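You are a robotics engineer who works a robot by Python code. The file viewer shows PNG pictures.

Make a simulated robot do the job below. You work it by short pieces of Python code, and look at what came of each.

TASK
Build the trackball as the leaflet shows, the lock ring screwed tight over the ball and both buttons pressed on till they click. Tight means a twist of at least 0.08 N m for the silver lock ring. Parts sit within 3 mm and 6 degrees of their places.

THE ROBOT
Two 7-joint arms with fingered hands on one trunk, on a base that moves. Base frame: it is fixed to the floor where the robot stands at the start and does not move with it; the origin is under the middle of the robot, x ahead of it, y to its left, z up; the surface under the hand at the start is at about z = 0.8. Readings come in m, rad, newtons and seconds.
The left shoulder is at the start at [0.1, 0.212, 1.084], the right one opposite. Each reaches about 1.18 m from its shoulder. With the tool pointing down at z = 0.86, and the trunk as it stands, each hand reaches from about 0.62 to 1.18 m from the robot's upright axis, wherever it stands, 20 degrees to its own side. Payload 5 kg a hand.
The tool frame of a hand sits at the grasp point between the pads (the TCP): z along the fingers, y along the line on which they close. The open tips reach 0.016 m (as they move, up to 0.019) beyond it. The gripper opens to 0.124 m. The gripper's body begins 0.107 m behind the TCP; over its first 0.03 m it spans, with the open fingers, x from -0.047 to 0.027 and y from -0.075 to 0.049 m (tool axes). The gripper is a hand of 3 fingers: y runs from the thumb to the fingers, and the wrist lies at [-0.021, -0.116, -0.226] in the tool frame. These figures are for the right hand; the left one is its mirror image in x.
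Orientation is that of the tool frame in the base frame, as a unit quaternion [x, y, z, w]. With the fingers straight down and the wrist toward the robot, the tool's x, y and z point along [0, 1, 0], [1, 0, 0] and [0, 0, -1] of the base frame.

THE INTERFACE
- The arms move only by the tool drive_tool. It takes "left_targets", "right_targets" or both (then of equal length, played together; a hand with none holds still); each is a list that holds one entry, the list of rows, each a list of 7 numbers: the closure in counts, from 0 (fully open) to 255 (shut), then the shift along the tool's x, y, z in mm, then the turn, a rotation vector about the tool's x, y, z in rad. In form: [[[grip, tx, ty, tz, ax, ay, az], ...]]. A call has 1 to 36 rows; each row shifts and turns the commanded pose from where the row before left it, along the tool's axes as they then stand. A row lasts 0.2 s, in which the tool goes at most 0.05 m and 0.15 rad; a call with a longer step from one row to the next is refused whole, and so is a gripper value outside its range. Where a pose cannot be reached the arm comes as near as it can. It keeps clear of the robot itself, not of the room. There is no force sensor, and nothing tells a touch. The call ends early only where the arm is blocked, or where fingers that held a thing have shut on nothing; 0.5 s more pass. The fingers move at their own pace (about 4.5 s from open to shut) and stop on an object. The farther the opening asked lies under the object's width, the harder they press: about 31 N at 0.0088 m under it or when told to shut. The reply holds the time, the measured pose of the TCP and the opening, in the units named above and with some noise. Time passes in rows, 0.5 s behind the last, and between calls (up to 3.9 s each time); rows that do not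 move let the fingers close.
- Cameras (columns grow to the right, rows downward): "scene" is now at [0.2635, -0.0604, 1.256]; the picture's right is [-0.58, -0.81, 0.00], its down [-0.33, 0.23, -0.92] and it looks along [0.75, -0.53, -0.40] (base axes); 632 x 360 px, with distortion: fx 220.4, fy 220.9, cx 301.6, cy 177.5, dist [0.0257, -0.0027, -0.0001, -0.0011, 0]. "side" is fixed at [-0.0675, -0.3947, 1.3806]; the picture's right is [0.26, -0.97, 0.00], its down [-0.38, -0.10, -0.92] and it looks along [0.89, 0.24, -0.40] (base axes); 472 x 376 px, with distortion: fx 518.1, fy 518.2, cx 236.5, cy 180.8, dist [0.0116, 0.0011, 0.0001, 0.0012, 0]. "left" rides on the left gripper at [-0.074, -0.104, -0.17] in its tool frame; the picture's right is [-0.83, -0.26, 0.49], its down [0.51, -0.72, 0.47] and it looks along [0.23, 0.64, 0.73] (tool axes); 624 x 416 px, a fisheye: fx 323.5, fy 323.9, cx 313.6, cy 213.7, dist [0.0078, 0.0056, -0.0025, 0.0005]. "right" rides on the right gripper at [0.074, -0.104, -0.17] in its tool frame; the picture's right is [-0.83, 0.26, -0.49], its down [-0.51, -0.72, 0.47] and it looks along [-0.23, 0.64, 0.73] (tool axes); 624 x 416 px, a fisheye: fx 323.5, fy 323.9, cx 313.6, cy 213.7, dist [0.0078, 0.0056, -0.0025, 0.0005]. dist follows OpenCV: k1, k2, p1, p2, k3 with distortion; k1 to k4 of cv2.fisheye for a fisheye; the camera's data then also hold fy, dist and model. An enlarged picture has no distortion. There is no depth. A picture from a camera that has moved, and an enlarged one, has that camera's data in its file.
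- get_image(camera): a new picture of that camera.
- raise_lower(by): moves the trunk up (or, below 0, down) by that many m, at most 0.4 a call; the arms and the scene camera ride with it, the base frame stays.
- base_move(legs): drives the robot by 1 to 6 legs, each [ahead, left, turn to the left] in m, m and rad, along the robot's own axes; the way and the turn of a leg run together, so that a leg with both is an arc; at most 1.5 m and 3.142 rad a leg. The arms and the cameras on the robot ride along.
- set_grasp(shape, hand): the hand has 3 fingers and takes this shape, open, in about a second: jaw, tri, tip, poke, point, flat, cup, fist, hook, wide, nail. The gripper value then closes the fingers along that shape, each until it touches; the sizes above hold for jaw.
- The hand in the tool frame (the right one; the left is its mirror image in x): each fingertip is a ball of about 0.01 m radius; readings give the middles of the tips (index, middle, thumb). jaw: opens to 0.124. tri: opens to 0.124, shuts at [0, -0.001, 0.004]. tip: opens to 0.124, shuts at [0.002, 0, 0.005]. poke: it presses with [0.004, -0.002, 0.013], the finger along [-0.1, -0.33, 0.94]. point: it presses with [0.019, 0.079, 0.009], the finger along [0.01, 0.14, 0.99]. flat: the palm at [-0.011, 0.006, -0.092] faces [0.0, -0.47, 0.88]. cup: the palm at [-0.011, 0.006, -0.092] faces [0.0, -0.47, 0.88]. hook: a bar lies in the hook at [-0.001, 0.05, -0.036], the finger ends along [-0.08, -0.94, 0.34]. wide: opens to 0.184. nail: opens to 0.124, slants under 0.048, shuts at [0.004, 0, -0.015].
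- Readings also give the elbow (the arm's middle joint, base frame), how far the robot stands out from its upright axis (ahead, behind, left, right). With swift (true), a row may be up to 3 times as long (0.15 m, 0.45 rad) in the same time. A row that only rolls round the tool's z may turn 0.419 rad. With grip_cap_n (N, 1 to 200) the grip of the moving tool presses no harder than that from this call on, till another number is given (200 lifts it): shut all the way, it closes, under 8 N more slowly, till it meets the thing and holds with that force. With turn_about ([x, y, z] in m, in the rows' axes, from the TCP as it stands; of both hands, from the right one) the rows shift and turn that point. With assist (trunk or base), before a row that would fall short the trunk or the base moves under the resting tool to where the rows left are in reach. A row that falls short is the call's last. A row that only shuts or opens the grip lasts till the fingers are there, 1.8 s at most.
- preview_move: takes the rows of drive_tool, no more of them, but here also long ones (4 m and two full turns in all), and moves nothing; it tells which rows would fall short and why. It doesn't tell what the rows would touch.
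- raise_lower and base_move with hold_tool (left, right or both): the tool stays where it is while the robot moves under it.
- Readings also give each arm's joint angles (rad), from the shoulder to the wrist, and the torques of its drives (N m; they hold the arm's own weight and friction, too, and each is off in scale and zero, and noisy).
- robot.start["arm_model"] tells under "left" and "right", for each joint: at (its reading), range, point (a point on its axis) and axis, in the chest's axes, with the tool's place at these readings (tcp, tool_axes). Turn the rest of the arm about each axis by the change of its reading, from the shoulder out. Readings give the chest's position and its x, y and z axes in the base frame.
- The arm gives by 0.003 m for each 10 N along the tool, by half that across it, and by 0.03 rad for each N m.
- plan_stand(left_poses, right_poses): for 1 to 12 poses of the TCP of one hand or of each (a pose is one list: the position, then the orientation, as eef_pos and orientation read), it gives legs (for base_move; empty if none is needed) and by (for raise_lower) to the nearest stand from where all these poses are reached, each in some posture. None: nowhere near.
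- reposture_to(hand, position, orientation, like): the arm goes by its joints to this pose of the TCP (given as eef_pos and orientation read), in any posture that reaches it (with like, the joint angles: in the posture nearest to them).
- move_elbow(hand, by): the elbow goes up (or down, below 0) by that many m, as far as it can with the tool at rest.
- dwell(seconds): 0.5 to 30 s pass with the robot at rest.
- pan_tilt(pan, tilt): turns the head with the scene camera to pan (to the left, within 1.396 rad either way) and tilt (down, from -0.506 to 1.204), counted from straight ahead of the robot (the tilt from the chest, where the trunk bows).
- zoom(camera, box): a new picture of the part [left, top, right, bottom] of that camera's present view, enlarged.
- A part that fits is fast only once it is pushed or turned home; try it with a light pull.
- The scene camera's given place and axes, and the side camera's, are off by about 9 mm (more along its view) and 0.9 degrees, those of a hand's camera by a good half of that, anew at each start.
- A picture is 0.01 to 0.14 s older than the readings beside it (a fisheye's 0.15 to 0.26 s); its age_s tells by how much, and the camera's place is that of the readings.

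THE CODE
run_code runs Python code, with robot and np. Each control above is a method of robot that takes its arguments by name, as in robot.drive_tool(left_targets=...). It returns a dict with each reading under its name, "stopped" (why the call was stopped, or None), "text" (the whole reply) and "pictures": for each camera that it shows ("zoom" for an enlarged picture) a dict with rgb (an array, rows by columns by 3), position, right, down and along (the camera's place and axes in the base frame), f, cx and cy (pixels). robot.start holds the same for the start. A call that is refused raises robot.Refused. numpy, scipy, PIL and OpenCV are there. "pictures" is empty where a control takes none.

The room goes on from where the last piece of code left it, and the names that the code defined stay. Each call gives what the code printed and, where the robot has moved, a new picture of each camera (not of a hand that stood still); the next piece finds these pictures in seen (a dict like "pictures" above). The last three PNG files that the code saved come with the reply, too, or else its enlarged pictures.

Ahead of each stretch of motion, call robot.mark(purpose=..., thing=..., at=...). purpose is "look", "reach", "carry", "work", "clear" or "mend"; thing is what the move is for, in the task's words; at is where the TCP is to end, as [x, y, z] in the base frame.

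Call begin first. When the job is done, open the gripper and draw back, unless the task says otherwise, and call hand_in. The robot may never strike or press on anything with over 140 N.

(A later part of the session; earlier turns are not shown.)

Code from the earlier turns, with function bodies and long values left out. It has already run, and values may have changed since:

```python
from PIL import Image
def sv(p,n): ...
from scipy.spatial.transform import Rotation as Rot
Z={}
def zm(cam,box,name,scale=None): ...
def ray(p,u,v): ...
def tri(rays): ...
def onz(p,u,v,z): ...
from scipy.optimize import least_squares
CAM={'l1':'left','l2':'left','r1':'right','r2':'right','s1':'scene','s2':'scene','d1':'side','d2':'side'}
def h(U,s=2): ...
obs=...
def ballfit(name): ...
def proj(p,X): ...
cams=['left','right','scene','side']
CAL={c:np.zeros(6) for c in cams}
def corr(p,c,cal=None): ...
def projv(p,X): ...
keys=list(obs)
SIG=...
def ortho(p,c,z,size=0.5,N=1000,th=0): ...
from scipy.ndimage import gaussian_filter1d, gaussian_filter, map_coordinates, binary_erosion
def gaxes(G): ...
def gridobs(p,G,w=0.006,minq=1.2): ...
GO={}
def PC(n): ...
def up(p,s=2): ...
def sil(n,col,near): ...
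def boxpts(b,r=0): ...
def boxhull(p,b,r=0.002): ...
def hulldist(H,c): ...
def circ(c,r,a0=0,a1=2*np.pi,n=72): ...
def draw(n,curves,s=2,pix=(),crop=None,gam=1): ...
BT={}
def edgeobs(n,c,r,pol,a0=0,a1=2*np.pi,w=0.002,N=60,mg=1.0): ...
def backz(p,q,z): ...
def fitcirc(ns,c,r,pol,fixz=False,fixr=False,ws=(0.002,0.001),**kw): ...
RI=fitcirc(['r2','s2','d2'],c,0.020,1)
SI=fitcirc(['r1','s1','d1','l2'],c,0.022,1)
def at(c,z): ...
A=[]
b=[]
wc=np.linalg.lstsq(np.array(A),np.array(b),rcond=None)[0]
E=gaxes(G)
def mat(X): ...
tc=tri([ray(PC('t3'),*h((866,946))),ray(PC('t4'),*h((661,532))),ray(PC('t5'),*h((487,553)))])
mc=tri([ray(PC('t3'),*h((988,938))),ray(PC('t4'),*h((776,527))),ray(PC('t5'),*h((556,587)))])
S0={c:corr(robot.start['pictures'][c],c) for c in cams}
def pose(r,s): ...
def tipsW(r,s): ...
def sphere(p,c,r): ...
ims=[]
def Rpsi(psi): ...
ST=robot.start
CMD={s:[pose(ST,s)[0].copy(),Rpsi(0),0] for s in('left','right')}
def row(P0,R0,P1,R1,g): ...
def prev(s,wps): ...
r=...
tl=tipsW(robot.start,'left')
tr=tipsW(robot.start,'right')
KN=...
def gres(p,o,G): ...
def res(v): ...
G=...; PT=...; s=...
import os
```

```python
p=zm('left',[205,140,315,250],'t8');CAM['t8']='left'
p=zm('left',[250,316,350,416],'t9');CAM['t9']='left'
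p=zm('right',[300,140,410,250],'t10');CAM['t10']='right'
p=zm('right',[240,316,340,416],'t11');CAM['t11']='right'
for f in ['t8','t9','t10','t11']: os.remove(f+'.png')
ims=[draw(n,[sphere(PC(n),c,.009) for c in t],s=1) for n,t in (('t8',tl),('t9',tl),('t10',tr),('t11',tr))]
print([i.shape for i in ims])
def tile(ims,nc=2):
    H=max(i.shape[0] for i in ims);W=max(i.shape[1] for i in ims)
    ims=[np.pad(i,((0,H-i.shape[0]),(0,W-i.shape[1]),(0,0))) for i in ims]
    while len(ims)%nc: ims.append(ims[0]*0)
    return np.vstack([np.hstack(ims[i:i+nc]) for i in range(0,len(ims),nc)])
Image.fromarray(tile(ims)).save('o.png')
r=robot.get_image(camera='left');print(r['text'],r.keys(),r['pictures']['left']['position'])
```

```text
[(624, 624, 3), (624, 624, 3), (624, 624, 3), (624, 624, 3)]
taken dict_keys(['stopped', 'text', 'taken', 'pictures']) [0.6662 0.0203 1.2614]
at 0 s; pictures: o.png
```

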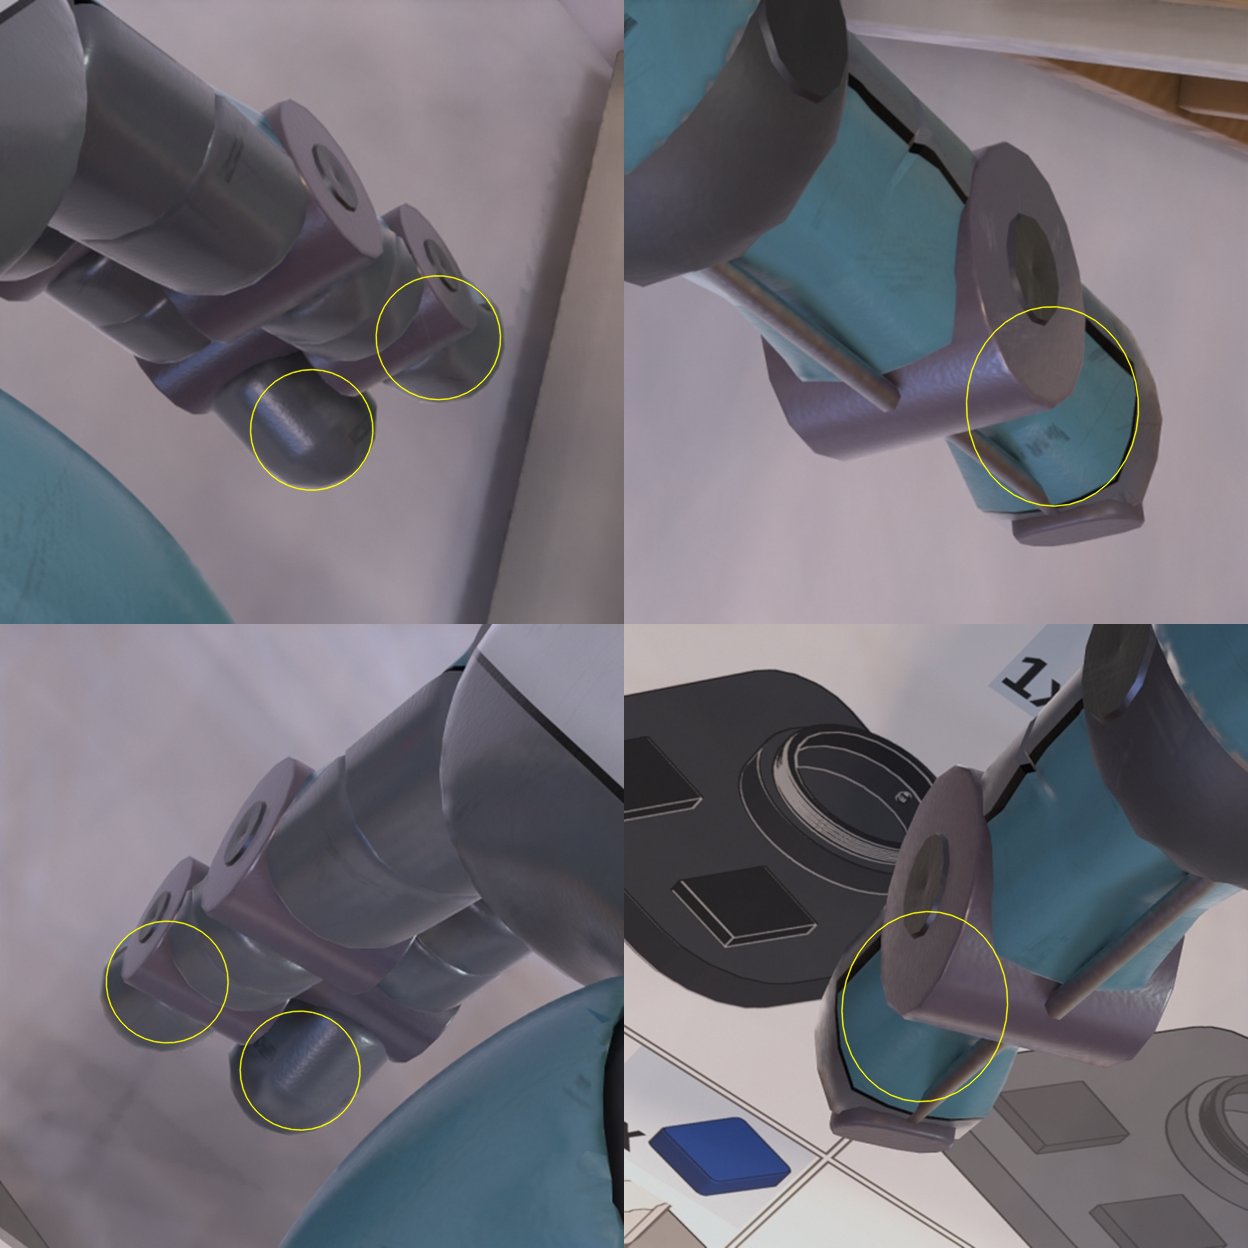

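```python
from scipy.spatial.transform import Slerp
from scipy.interpolate import PchipInterpolator
L={'P':np.array([0.7702,0.0938,1.0918]),'psi':0.0,'g':0.0}
LOG=[]
def cnt(w): return float(np.clip(255*(1-w/0.124),0,255))
def show(r,s='left'):
    P,R=pose(r,s); psi=np.arctan2(R[1,1],R[0,1]); tilt=Rot.from_matrix(Rpsi(psi).T@R).as_rotvec()
    print('t',r['clock'],'stop',r['stopped'],'P',P,'err mm',((P-L['P'])*1000).round(1),'psi',round(psi,4),'cmd',round(L['psi'],4),'tilt',tilt[:2].round(4),'w',r[s+'_width'])
    print('   tips',r[s+'_fingertips'],'q',r[s+'_joint angles'],'tq',r[s+'_joint torques'],'elbow',r[s+'_elbow'],mat(r[s+'_elbow']),'chest',r['chest position'],'R',r['right_eef_pos'])
def plan(wps,v=0.035,w=0.13,rnd=0.03,ease=True):
    # wps: (pos,psi,grip); rounded polyline with eased ends
    K=np.array([np.r_[L['P'],L['psi'],L['g']]]+[np.r_[p,a,g] for p,a,g in wps],float)
    def dur(D): return np.maximum.reduce([np.linalg.norm(D[:,:3],axis=1)/v,abs(D[:,3])/w,abs(D[:,4])/14,np.full(len(D),1e-6)])
    T=np.r_[0,np.cumsum(dur(np.diff(K,axis=0)))]; t=np.linspace(0,T[-1],801)
    X=np.stack([np.interp(t,T,K[:,i]) for i in range(5)],1)
    if rnd and len(wps)>1:
        sg=min(rnd/v/2/(t[1]),150); m=int(4*sg)+1
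        Xp=np.vstack([2*X[0]-X[m:0:-1],X,2*X[-1]-X[-2:-m-2:-1]]); X=gaussian_filter1d(Xp,sg,axis=0)[m:-m]
    a=min(2.0,T[-1]) if ease else 0; N=int(np.ceil(T[-1]+a-1e-6)); k=np.arange(N)+.5
    sp=np.minimum(1,np.minimum(k,N-k)/a) if a else np.ones(N); u=np.cumsum(sp)/sp.sum()*T[-1]
    Y=np.stack([np.interp(u,t,X[:,i]) for i in range(5)],1); Y[-1]=K[-1]; return Y
def torows(Y):
    P,a=L['P'],L['psi'];rows=[]
    for y in Y: rows.append(row(P,Rpsi(a),y[:3],Rpsi(y[3]),np.clip(y[4],0,255)));P,a=y[:3],y[3]
    return rows
def run(Y,**kw):
    global last
    Y=np.array(Y,float); rows=torows(Y); assert len(rows)<=36,len(rows)
    pv=robot.preview_move(left_targets=[rows])
    if 'every row is in reach' not in pv['text']: print(pv['text']); raise RuntimeError('reach')
    r=robot.drive_tool(left_targets=[rows],**kw); last=r
    L.update(P=Y[-1,:3].copy(),psi=float(Y[-1,3]),g=float(Y[-1,4])); LOG.append((dict(L),r)); print(len(rows),'rows');show(r)
    if r['stopped']: print(r['text']); raise RuntimeError('stopped')
    return r
def mark(purpose,thing,at): robot.mark(purpose=purpose,thing=thing,at=[round(float(x),4) for x in at])
psi=-0.52; ball_off=np.array([0.0027,0.001,0.008])
Pg=PT['ball']-Rpsi(psi)@ball_off
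mark('reach','ball',Pg)
r=run(plan([(Pg+[0.0,0.03,0.10],psi+.05,cnt(.072)),(Pg+[0,0,0.055],psi,cnt(.068))],v=.04))
```

```text
12 rows
t 2.9 stop None P [ 0.7776 -0.241   0.9033] err mm [-1.4  0.9  1.2] psi -0.5174 cmd -0.52 tilt [-0.001   0.0017] w 0.0677
   tips [[-0.0079, 0.0433, 0.0048], [0.0158, 0.0441, 0.0052], [-0.0006, -0.0435, 0.0025]] q [1.988, 0.126, -1.204, 1.574, 0.866, -1.459, 0.799] tq [43.71, -2.03, 14.97, 3.61, -0.71, 1.11, 0.02] elbow [0.5706, 0.2367, 0.9919] [-0.4876  0.2701] chest [0.0836, 0.0, 1.0938] R [0.6383, -0.499, 1.0724]
at 3 s; pictures: scene, left, side
```

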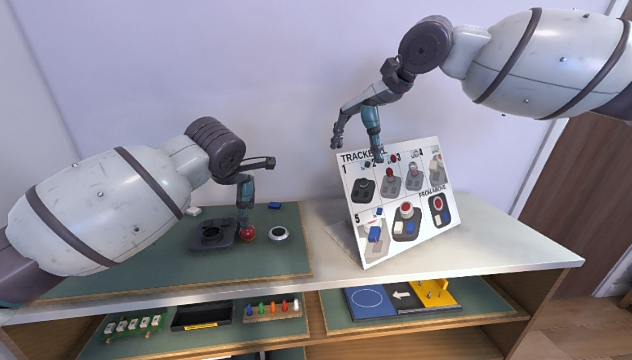

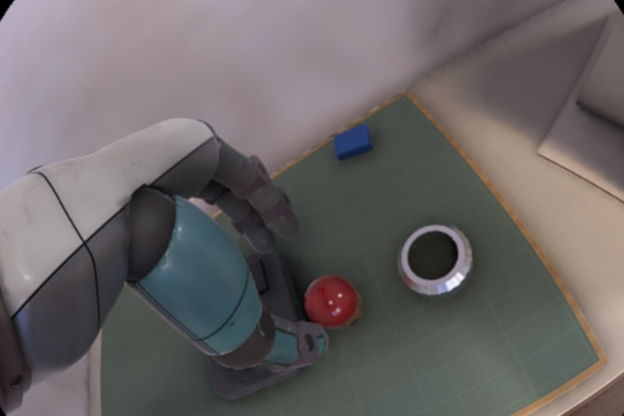

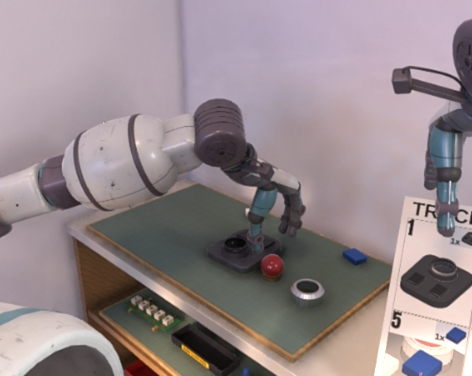

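```python
def zq(cam,box,name):
    Z[name]=robot.zoom(camera=cam,box=[int(b) for b in box])['pictures']['zoom'];CAM[name]=cam;return Z[name]
def camR(p):
    U,_,Vt=np.linalg.svd(np.array([p['right'],p['down'],p['along']]).T);return U@Vt
FIX={}
def PC(n): return corr(Z[n],FIX[n]) if n in FIX else corr(Z[n],CAM[n])
GOX={}
def locate(names,cam,ws=(0.005,0.0015),also=()):
    d=CAL[cam].copy()
    for w in ws:
        O={n:gridobs(corr(Z[n],d),G,w=w,minq=.9) for n in names}; O={n:o for n,o in O.items() if len(o)}
        f=lambda v:np.r_[np.concatenate([gres(corr(Z[n],v),O[n],G) for n in O])/.00015,(v-CAL[cam])/np.array([.004]*3+[.002]*3)]
        s=least_squares(f,d,x_scale=.002,loss='soft_l1');d=s.x
    GOX.update(O)
    for n in list(names)+list(also): FIX[n]=d
    a=corr(Z[names[0]],cam);b=PC(names[0])
    dR=camR(b)@camR(a).T
    P=np.array(last['left_eef_pos'])
    shift=b['position']+dR@(P-a['position'])-P
    print(cam,'n',sum(map(len,O.values())),'med',np.median(abs(s.fun)).round(2),'cam shift',((b['position']-a['position'])*1000).round(1),'rot',(Rot.from_matrix(dR).as_rotvec()*1000).round(1),'shift at TCP',(shift*1000).round(1))
    return shift
zq('left',[290,110,490,310],'a1');zq('left',[300,250,466,416],'a2');zq('left',[440,240,616,416],'a3')
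locate(['a1','a2','a3'],'left')
for p,r in ((Z['l1'],robot.start),(Z['a1'],last)):
    P,R=pose(r,'left');print(R.T@(p['position']-P),Rot.from_matrix(R.T@camR(p)).as_rotvec())
zq('side',[220,170,330,300],'a4');zq('scene',[215,185,300,260],'a5');zq('right',[60,70,200,210],'a6')
locate(['a4'],'side');locate(['a5'],'scene');locate(['a6'],'right')
t=tipsW(last,'left')
Image.fromarray(tile([draw(n,[sphere(PC(n),c,.009) for c in t]+[sphere(PC(n),PT['ball'],.0212)],crop=700,s=s) for n,s in (('a2',1),('a4',2),('a5',2),('a6',2))])).save('o.png')
```

```text
left n 153 med 0.75 cam shift [3.3 2.2 0.6] rot [ 1.1  3.3 -1.8] shift at TCP [2.8 2.1 0.2]
[-0.0725 -0.104  -0.1691] [-0.55404997 -0.85337346 -2.51477977]
[-0.07477373 -0.10484611 -0.16963488] [-0.55920927 -0.85317717 -2.51609635]
side n 143 med 0.62 cam shift [-0.2 -0.5  0.1] rot [ 0.6  0.3 -0. ] shift at TCP [-0.3 -0.2 -0. ]
scene n 115 med 0.68 cam shift [-0.2 -0.9 -0.6] rot [ 1.1 -0.7  0.6] shift at TCP [ 0.1 -0.2 -0.4]
right n 91 med 0.63 cam shift [ 0.5 -0.2  0.4] rot [-0.   0.9  0.2] shift at TCP [ 0.1 -0.2  0.1]
at 3 s; pictures: o.png
```

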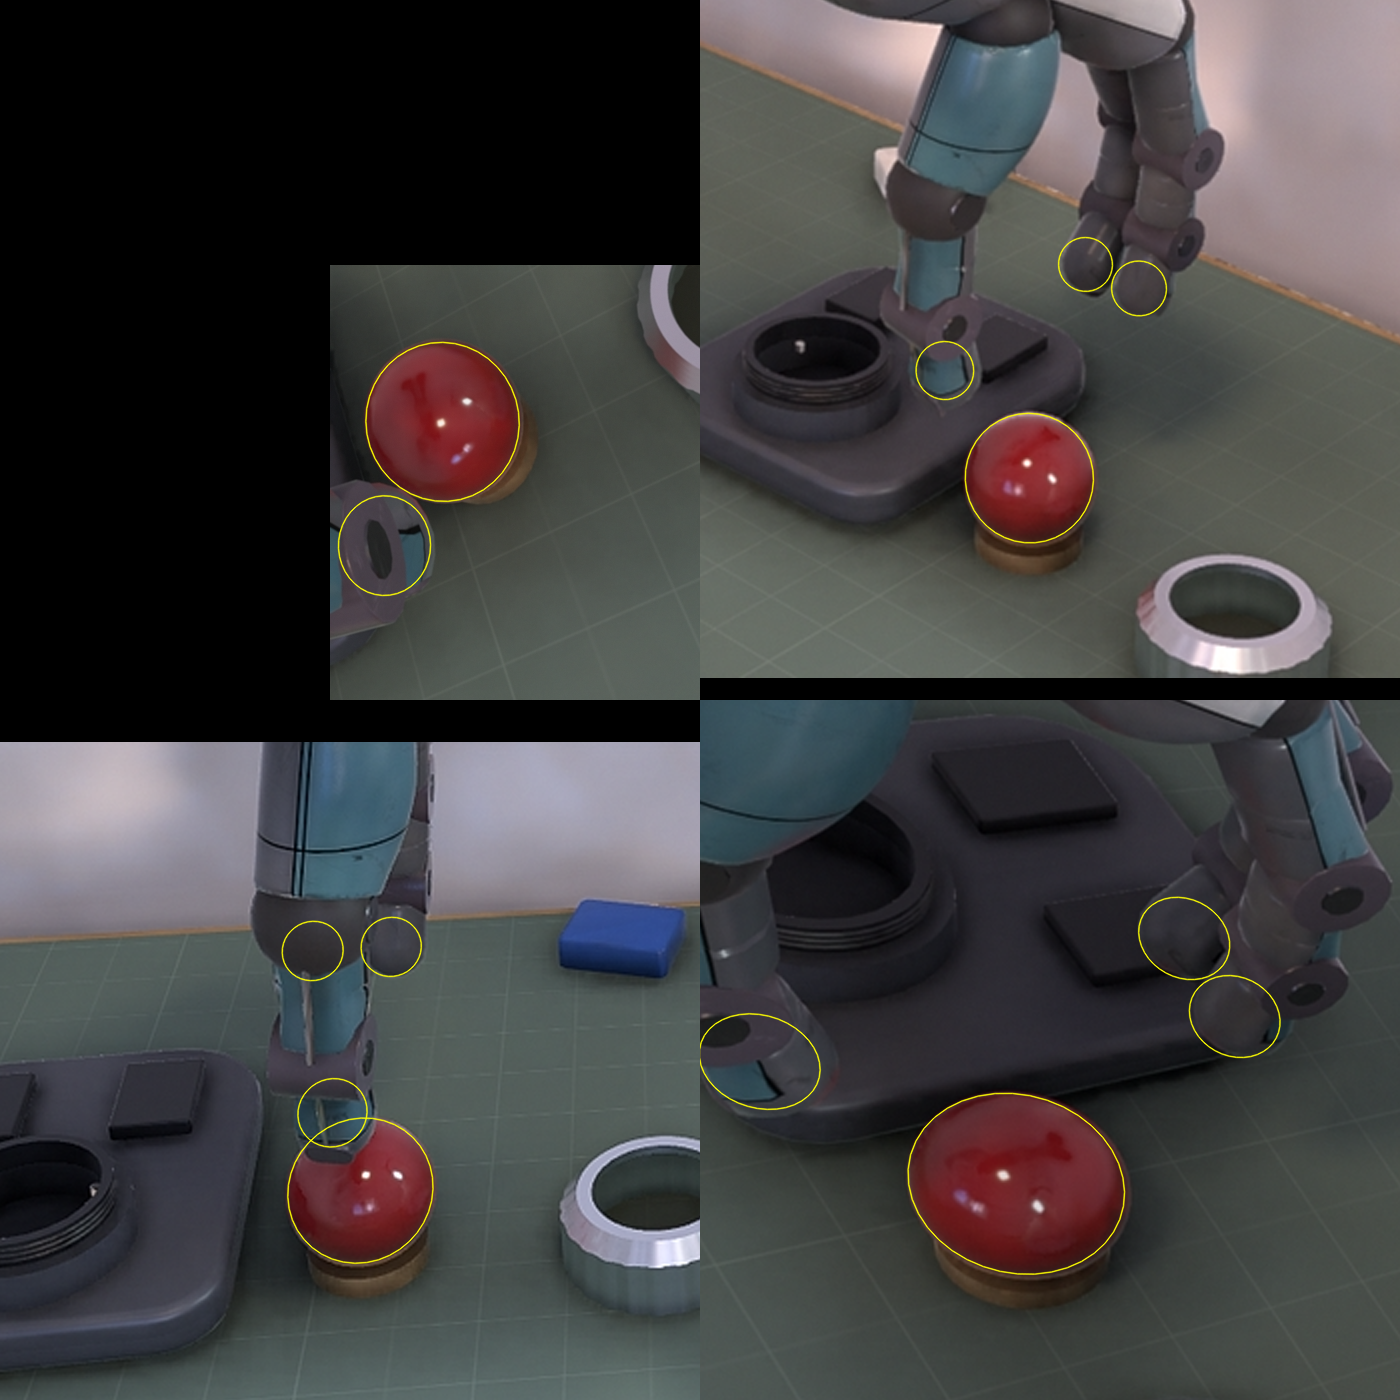

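```python
HE=[]  # (cmdP,cmdpsi,measP,measR,cam pos,cam R)
def addhe(n,r,Lc):
    p=PC(n);P,R=pose(r,'left');HE.append((Lc['P'].copy(),Lc['psi'],P,R,p['position'].copy(),camR(p)))
addhe('l1',robot.start,{'P':np.array([0.7702,0.0938,1.0918]),'psi':0.0});addhe('a1',last,L)
def listhe():
    for Pc,a,P,R,c,Rc in HE:
        print(round(a,2),'cmd',(Rpsi(a).T@(c-Pc)*1000).round(1),Rot.from_matrix(Rpsi(a).T@Rc).as_rotvec().round(4),'meas',(R.T@(c-P)*1000).round(1),Rot.from_matrix(R.T@Rc).as_rotvec().round(4))
listhe()
for n in ['a1','a2','a4','a6']:
    if n!='a1':
        d,a=ballfit(n); q=proj(Z[n],Z[n]['position']+d); print(n,q-projv(PC(n),PT['ball']),2*np.sin(a)*np.linalg.norm(PT['ball']-PC(n)['position']))
RI=fitcirc(['r2','s2','d2','a1'],RI[:3]+[0,-.004,0],0.0204,1)
SI=fitcirc(['r1','s1','d1','l2'],SI[:3]+[0,-.004,0],0.0224,1)
```

```text
0.0 cmd [ -84.1 -105.1 -164.7] [-0.5523 -0.8438 -2.5186] meas [ -83.1 -105.1 -164.2] [-0.5523 -0.8438 -2.5186]
-0.52 cmd [ -82.4 -105.7 -166.3] [-0.5584 -0.84   -2.5208] meas [ -81.9 -104.1 -165.3] [-0.5545 -0.8395 -2.5195]
a2 [-0.26864727 -1.01903374] 0.042824396445866095
a4 [-0.36520429  1.57005569] 0.042266948670274224
a6 [ 0.51038271 -0.94687184] 0.042845458273284814
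[ 0.733  -0.315   0.8363  0.0203] [60, 60, 60, 60] 0.25
[ 0.8258 -0.155   0.8507  0.0223] [60, 58, 60, 59] 0.27
at 3 s; pictures: none, as the robot has not moved
```

```python
Pg=Pg+[0,0,-0.0005]
Y=plan([(Pg,psi,cnt(.056))],v=.025)
Y=np.vstack([Y,np.r_[Pg,psi,255]])
r=run(Y,grip_cap_n=10)
def boxat(cam,X,half):
    p=robot.get_image(camera=cam)['pictures'][cam]; q=projv(corr(p,cam),np.array([X]))[0]; H,W=p['rgb'].shape[:2]
    hx=half; hy=half*(1 if cam in('left','right') else H/W)
    x=np.clip(q[0],hx,W-hx);y=np.clip(q[1],hy,H-hy); return [x-hx,y-hy,x+hx,y+hy]
def look4(tag,X,hs=(80,50,48,42)):
    ns=[]
    for cam,hf in zip(cams,hs):
        n=tag+cam[:2]; zq(cam,boxat(cam,X,hf),n); ns.append(n)
    return ns
def view(ns,curves=lambda p:[],gam=.8,fn='o.png'):
    Image.fromarray(tile([draw(n,curves(PC(n)),s=1 if CAM[n] in('left','right','scene') else 1.32,gam=gam) for n in ns])).save(fn)
ns=look4('b',PT['ball']+[0,0,.01]);view(ns)
```

```text
6 rows
t 5.8 stop None P [ 0.78   -0.2409  0.8476] err mm [1. 1. 1.] psi -0.5146 cmd -0.52 tilt [-0.0003  0.0045] w 0.0373
   tips [[-0.0087, 0.0285, 0.0044], [0.0158, 0.0268, 0.0055], [0.0005, -0.0291, 0.0036]] q [1.923, 0.138, -1.246, 1.576, 0.81, -1.4, 0.81] tq [44.1, -3.37, 14.43, 4.64, -0.33, 0.71, -0.15] elbow [0.559, 0.243, 0.9605] [-0.5008  0.2698] chest [0.0839, 0.0003, 1.0953] R [0.6385, -0.499, 1.0723]
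at 6 s; pictures: scene, left, side, o.png
```

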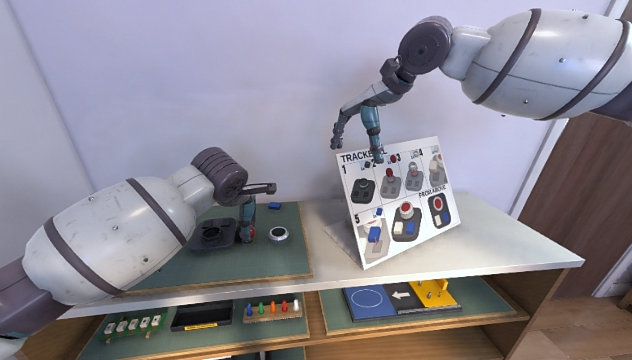

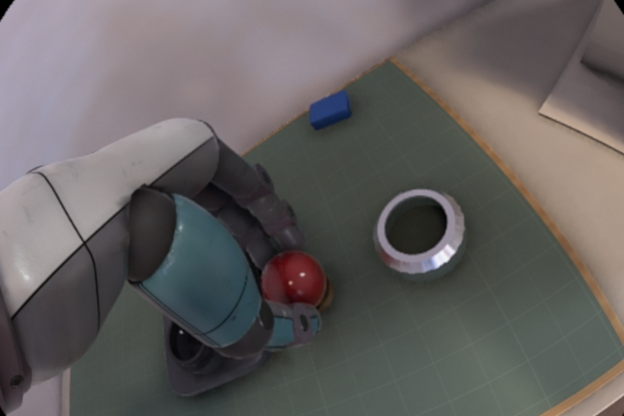

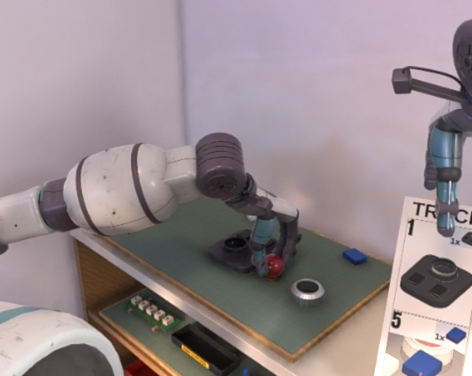

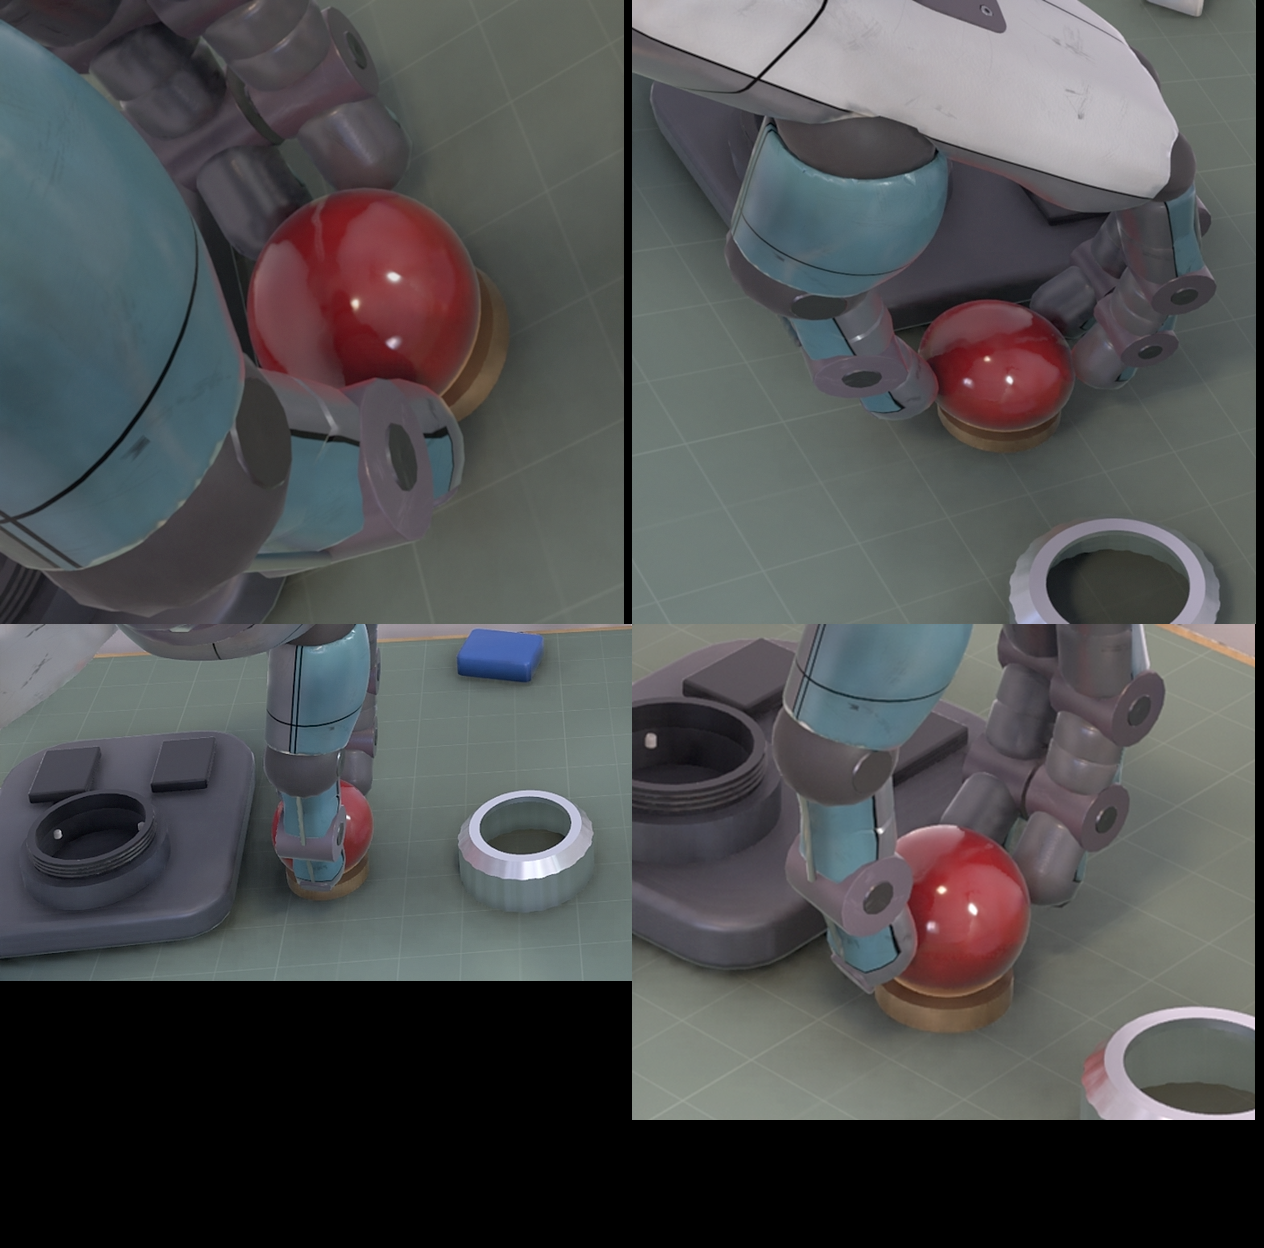

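```python
def handloc(tag,boxes=([290,110,490,310],[320,250,486,416],[440,240,616,416]),also=()):
    ns=[]
    for i,b in enumerate(boxes): zq('left',b,tag+str(i)); ns.append(tag+str(i))
    locate(ns,'left',also=also); addhe(ns[0],last,L); return ns
handloc('b',also=['ble']);listhe()
X,e=tri([(PC(n)['position'],camR(PC(n))@camR(Z[n]).T@ballfit(n)[0]) for n in ('ble','bri','bsi')]);print(X,e)
Ps=np.r_[SI[:2],0.872]-Rpsi(psi)@ball_off
mark('carry','ball',np.r_[Ps[:2],0.865])
r=run(plan([(np.r_[Pg[:2],0.905],psi,255),(np.r_[Ps[:2],0.905],psi,255),(Ps+[0,0,.003],psi,255)],v=.025,rnd=.025))
ns=look4('c',Ps+[0,0,-.015]);handloc('c',also=['cle']);listhe()
X,e=tri([(PC(n)['position'],camR(PC(n))@camR(Z[n]).T@ballfit(n)[0]) for n in ('cle','cri','csi')]);print(X,e,SI)
view(ns,lambda p:[circ(SI[:3],SI[3]),sphere(p,X,.0213)])
```

```text
left n 116 med 0.81 cam shift [ 1.   1.6 -0.4] rot [-3.  -0.5 -1.5] shift at TCP [ 1.1  0.9 -0.4]
0.0 cmd [ -84.1 -105.1 -164.7] [-0.5523 -0.8438 -2.5186] meas [ -83.1 -105.1 -164.2] [-0.5523 -0.8438 -2.5186]
-0.52 cmd [ -82.4 -105.7 -166.3] [-0.5584 -0.84   -2.5208] meas [ -81.9 -104.1 -165.3] [-0.5545 -0.8395 -2.5195]
-0.52 cmd [ -82.9 -105.3 -164.8] [-0.5581 -0.8463 -2.5206] meas [ -83.  -106.1 -164.2] [-0.5496 -0.848  -2.518 ]
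[ 0.78066735 -0.24050714  0.84006378] [0.3, 0.2, 0.4]
10 rows
t 8.1 stop None P [ 0.825  -0.1566  0.8829] err mm [ 1.4  0.3 -0.1] psi -0.5164 cmd -0.52 tilt [-0.0003  0.0045] w 0.0339
   tips [[-0.0097, 0.0265, 0.0059], [0.015, 0.0263, 0.0044], [0.0005, -0.0291, 0.0036]] q [1.95, 0.265, -1.176, 1.578, 0.904, -1.386, 0.677] tq [46.81, -2.18, 16.86, 3.59, -0.81, 1.11, 0.06] elbow [0.5566, 0.3044, 0.9783] [-0.5333  0.322 ] chest [0.084, 0.0003, 1.0949] R [0.6385, -0.499, 1.0723]
left n 160 med 0.64 cam shift [ 0.5 -0.5  3.7] rot [-2.6 -0.3 -1.4] shift at TCP [ 0.6 -1.1  3.7]
0.0 cmd [ -84.1 -105.1 -164.7] [-0.5523 -0.8438 -2.5186] meas [ -83.1 -105.1 -164.2] [-0.5523 -0.8438 -2.5186]
-0.52 cmd [ -82.4 -105.7 -166.3] [-0.5584 -0.84   -2.5208] meas [ -81.9 -104.1 -165.3] [-0.5545 -0.8395 -2.5195]
-0.52 cmd [ -82.9 -105.3 -164.8] [-0.5581 -0.8463 -2.5206] meas [ -83.  -106.1 -164.2] [-0.5496 -0.848  -2.518 ]
-0.52 cmd [ -82.3 -103.9 -168.2] [-0.5572 -0.8441 -2.521 ] meas [ -82.1 -105.3 -168.7] [-0.5496 -0.8456 -2.52  ]
[ 0.82815201 -0.15418742  0.87229482] [1.0, 0.7, 0.6] [ 0.82576843 -0.15502147  0.85068702  0.02230797]
at 8 s; pictures: scene, left, side, o.png
```

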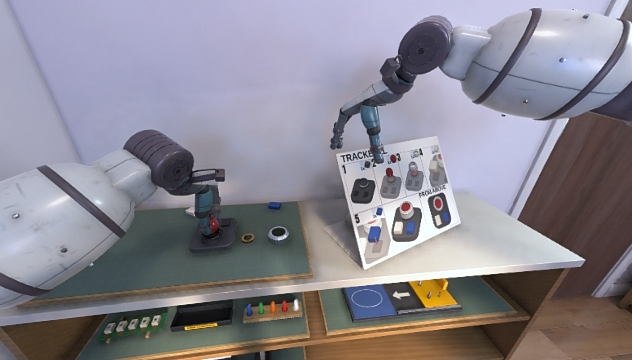

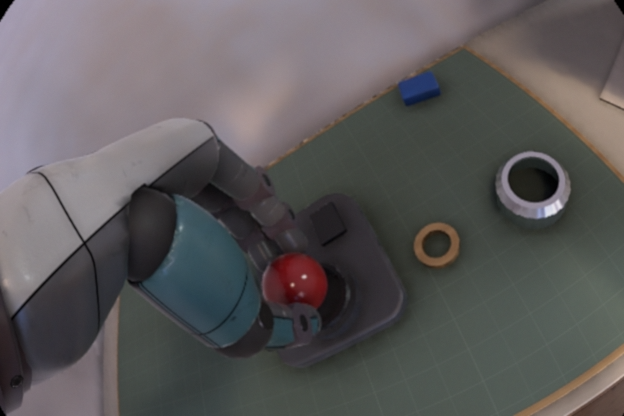

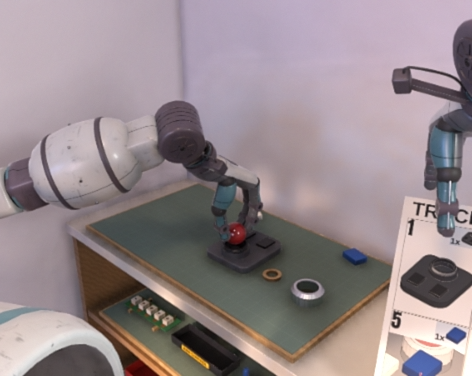

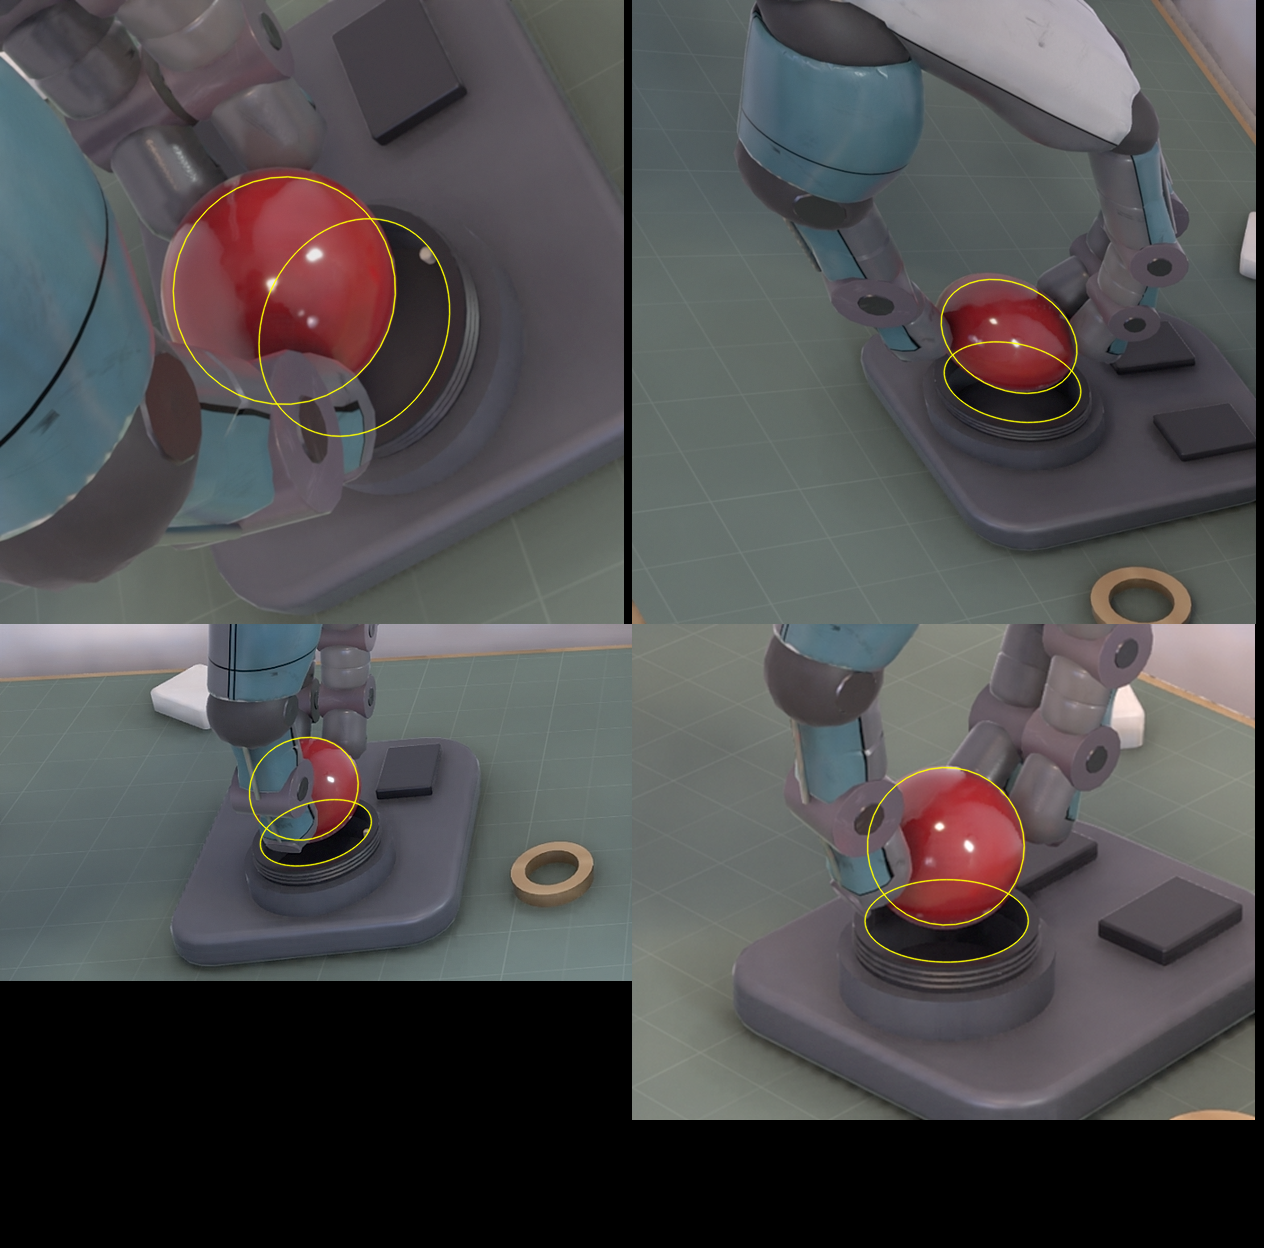

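```python
HE.pop()
ns=look4('c',Ps+[0,0,-.015]);handloc('c',also=['cle']);listhe()
def fitball(ns,X,r=.0213):
    for w in(.004,.0015):
        O=[]
        for n in ns:
            p=PC(n);im=gaussian_filter(p['rgb'].astype(float),(.7,.7,0));g=(im[...,0]-im[...,1])/(im[...,0]+im[...,1]+10)
            t=np.linspace(-w,w,41)
            for u in (sphere(p,X,1.)-X)[:-1]:
                q=projv(p,X+(r+t)[:,None]*u);pr=map_coordinates(g,[q[:,1],q[:,0]],order=1,mode='nearest');d=-np.gradient(pr);k=d.argmax()
                if 2<k<38 and pr[0]>.13 and pr[-1]<.07: O.append(ray(p,*q[k]))
        s=least_squares(lambda v:[(np.linalg.norm(np.cross(v[:3]-o,d))-v[3])/.0002 for o,d in O],np.r_[X,r],loss='cauchy',x_scale=.001);X=s.x[:3]
    print('ball',s.x.round(4),len(O));return X
X=fitball(ns,X);print(SI,Rpsi(psi).T@(X-L['P']))
view(ns,lambda p:[circ(SI[:3],SI[3]),sphere(p,X,.0213)])
```

```text
left n 161 med 0.63 cam shift [ 0.5 -0.5  3.7] rot [-2.5 -0.2 -1.4] shift at TCP [ 0.6 -1.1  3.7]
0.0 cmd [ -84.1 -105.1 -164.7] [-0.5523 -0.8438 -2.5186] meas [ -83.1 -105.1 -164.2] [-0.5523 -0.8438 -2.5186]
-0.52 cmd [ -82.4 -105.7 -166.3] [-0.5584 -0.84   -2.5208] meas [ -81.9 -104.1 -165.3] [-0.5545 -0.8395 -2.5195]
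-0.52 cmd [ -82.9 -105.3 -164.8] [-0.5581 -0.8463 -2.5206] meas [ -83.  -106.1 -164.2] [-0.5496 -0.848  -2.518 ]
-0.52 cmd [ -82.3 -103.9 -168.2] [-0.5572 -0.844  -2.521 ] meas [ -82.1 -105.3 -168.7] [-0.5496 -0.8455 -2.52  ]
ball [ 0.826  -0.1544  0.8733  0.0215] 54
[ 0.82576843 -0.15502147  0.85068702  0.02230797] [0.0033258  0.00089082 0.00973768]
at 8 s; pictures: o.png
```

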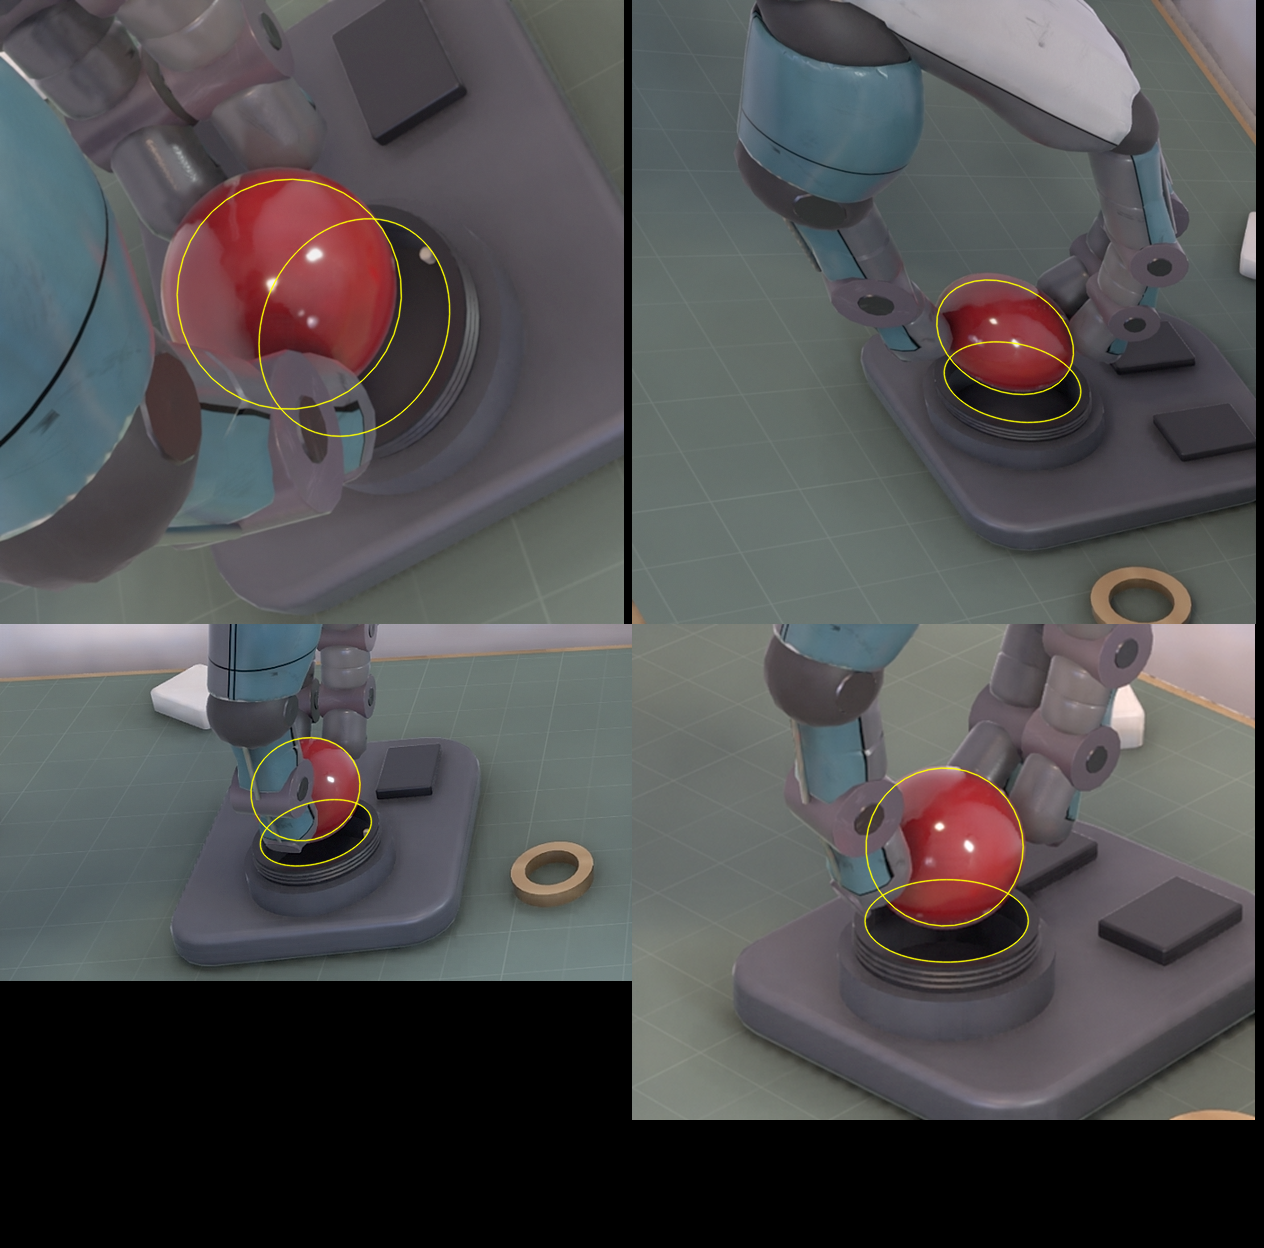

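```python
print([Z[n]['age_s'] for n in ns])
X1=fitball(['cle','cri'],X+[0,0,.003]);X2=fitball(['csc','csi'],X)
Image.fromarray(tile([draw(n,[sphere(PC(n),x,.0213)],s=2,crop=600) for n,x in zip(ns,[X1,X1,X2,X2])])).save('o.png')
```

```text
[0.235, 0.205, 0.034, 0.036]
ball [ 0.8262 -0.1548  0.8764  0.0217] 38
ball [ 0.825  -0.1542  0.8738  0.0214] 27
at 8 s; pictures: o.png
```

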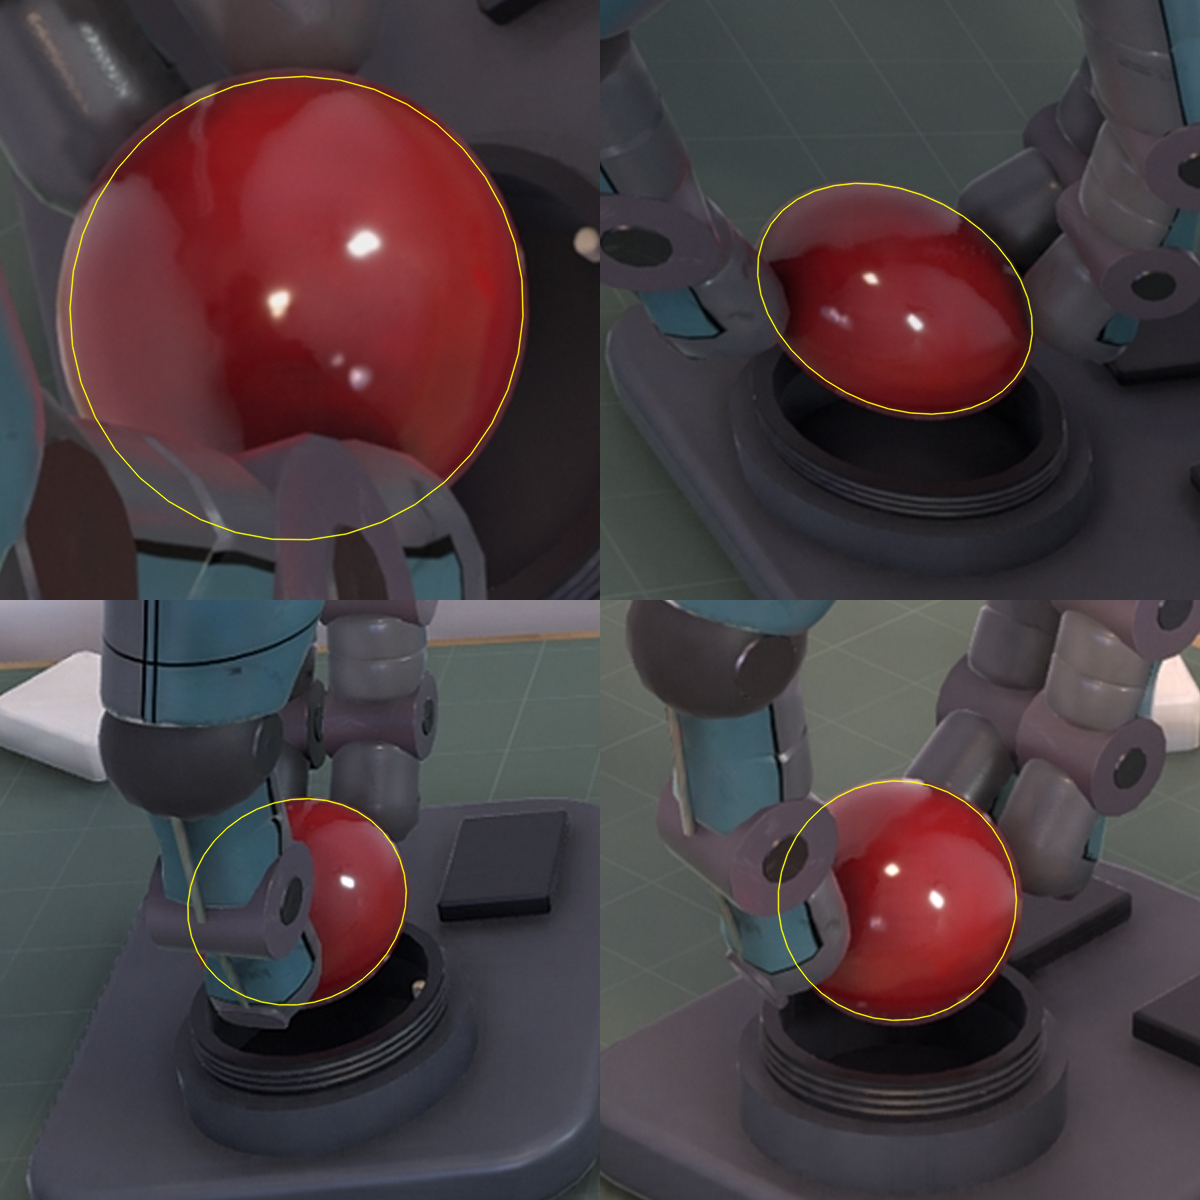

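```python
HE.pop()
Pd=np.r_[Ps[:2]+[0,-0.0005],0.8655]
mark('carry','ball',Pd)
r=run(plan([(Pd,psi,255)],v=.008))
mark('clear','ball',Pd+[0,0,.04])
Y=np.array([np.r_[Pd,psi,cnt(.050)],np.r_[Pd+[0,0,.006],psi,cnt(.055)],np.r_[Pd+[0,0,.02],psi,cnt(.060)],np.r_[Pd+[0,0,.033],psi,cnt(.065)],np.r_[Pd+[0,0,.04],psi,cnt(.070)]])
r=run(Y)
ns=look4('e',SI[:3]);X=fitball(['eri','esc','esi'],SI[:3]+[0,0,.002]);view(ns,lambda p:[circ(SI[:3],.025)])
```

```text
5 rows
t 9.3 stop None P [ 0.8251 -0.157   0.8659] err mm [1.5 0.4 0.4] psi -0.5146 cmd -0.52 tilt [-0.001   0.0017] w 0.0361
   tips [[-0.0097, 0.0265, 0.0059], [0.0155, 0.0265, 0.0055], [0.0005, -0.0291, 0.0036]] q [1.929, 0.265, -1.183, 1.58, 0.881, -1.37, 0.681] tq [46.11, -1.26, 15.63, 3.95, -0.79, 0.93, -0.04] elbow [0.5565, 0.3054, 0.9658] [-0.5339  0.3228] chest [0.084, 0.0004, 1.0949] R [0.6385, -0.4989, 1.0724]
5 rows
t 11.6 stop None P [ 0.825  -0.1567  0.9053] err mm [ 1.4  0.7 -0.2] psi -0.5146 cmd -0.52 tilt [-0.001   0.0017] w 0.0678
   tips [[-0.0078, 0.044, 0.0046], [0.0163, 0.0436, 0.0049], [0.0001, -0.0458, 0.0037]] q [1.979, 0.26, -1.166, 1.576, 0.927, -1.407, 0.677] tq [44.76, -1.84, 15.32, 3.29, -0.84, 0.97, 0.14] elbow [0.5614, 0.3054, 0.9919] [-0.5296  0.3252] chest [0.0832, 0.0005, 1.0945] R [0.6383, -0.4989, 1.0726]
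ball [ 0.8267 -0.155   0.8518  0.0215] 37
at 12 s; pictures: scene, left, side, o.png
```

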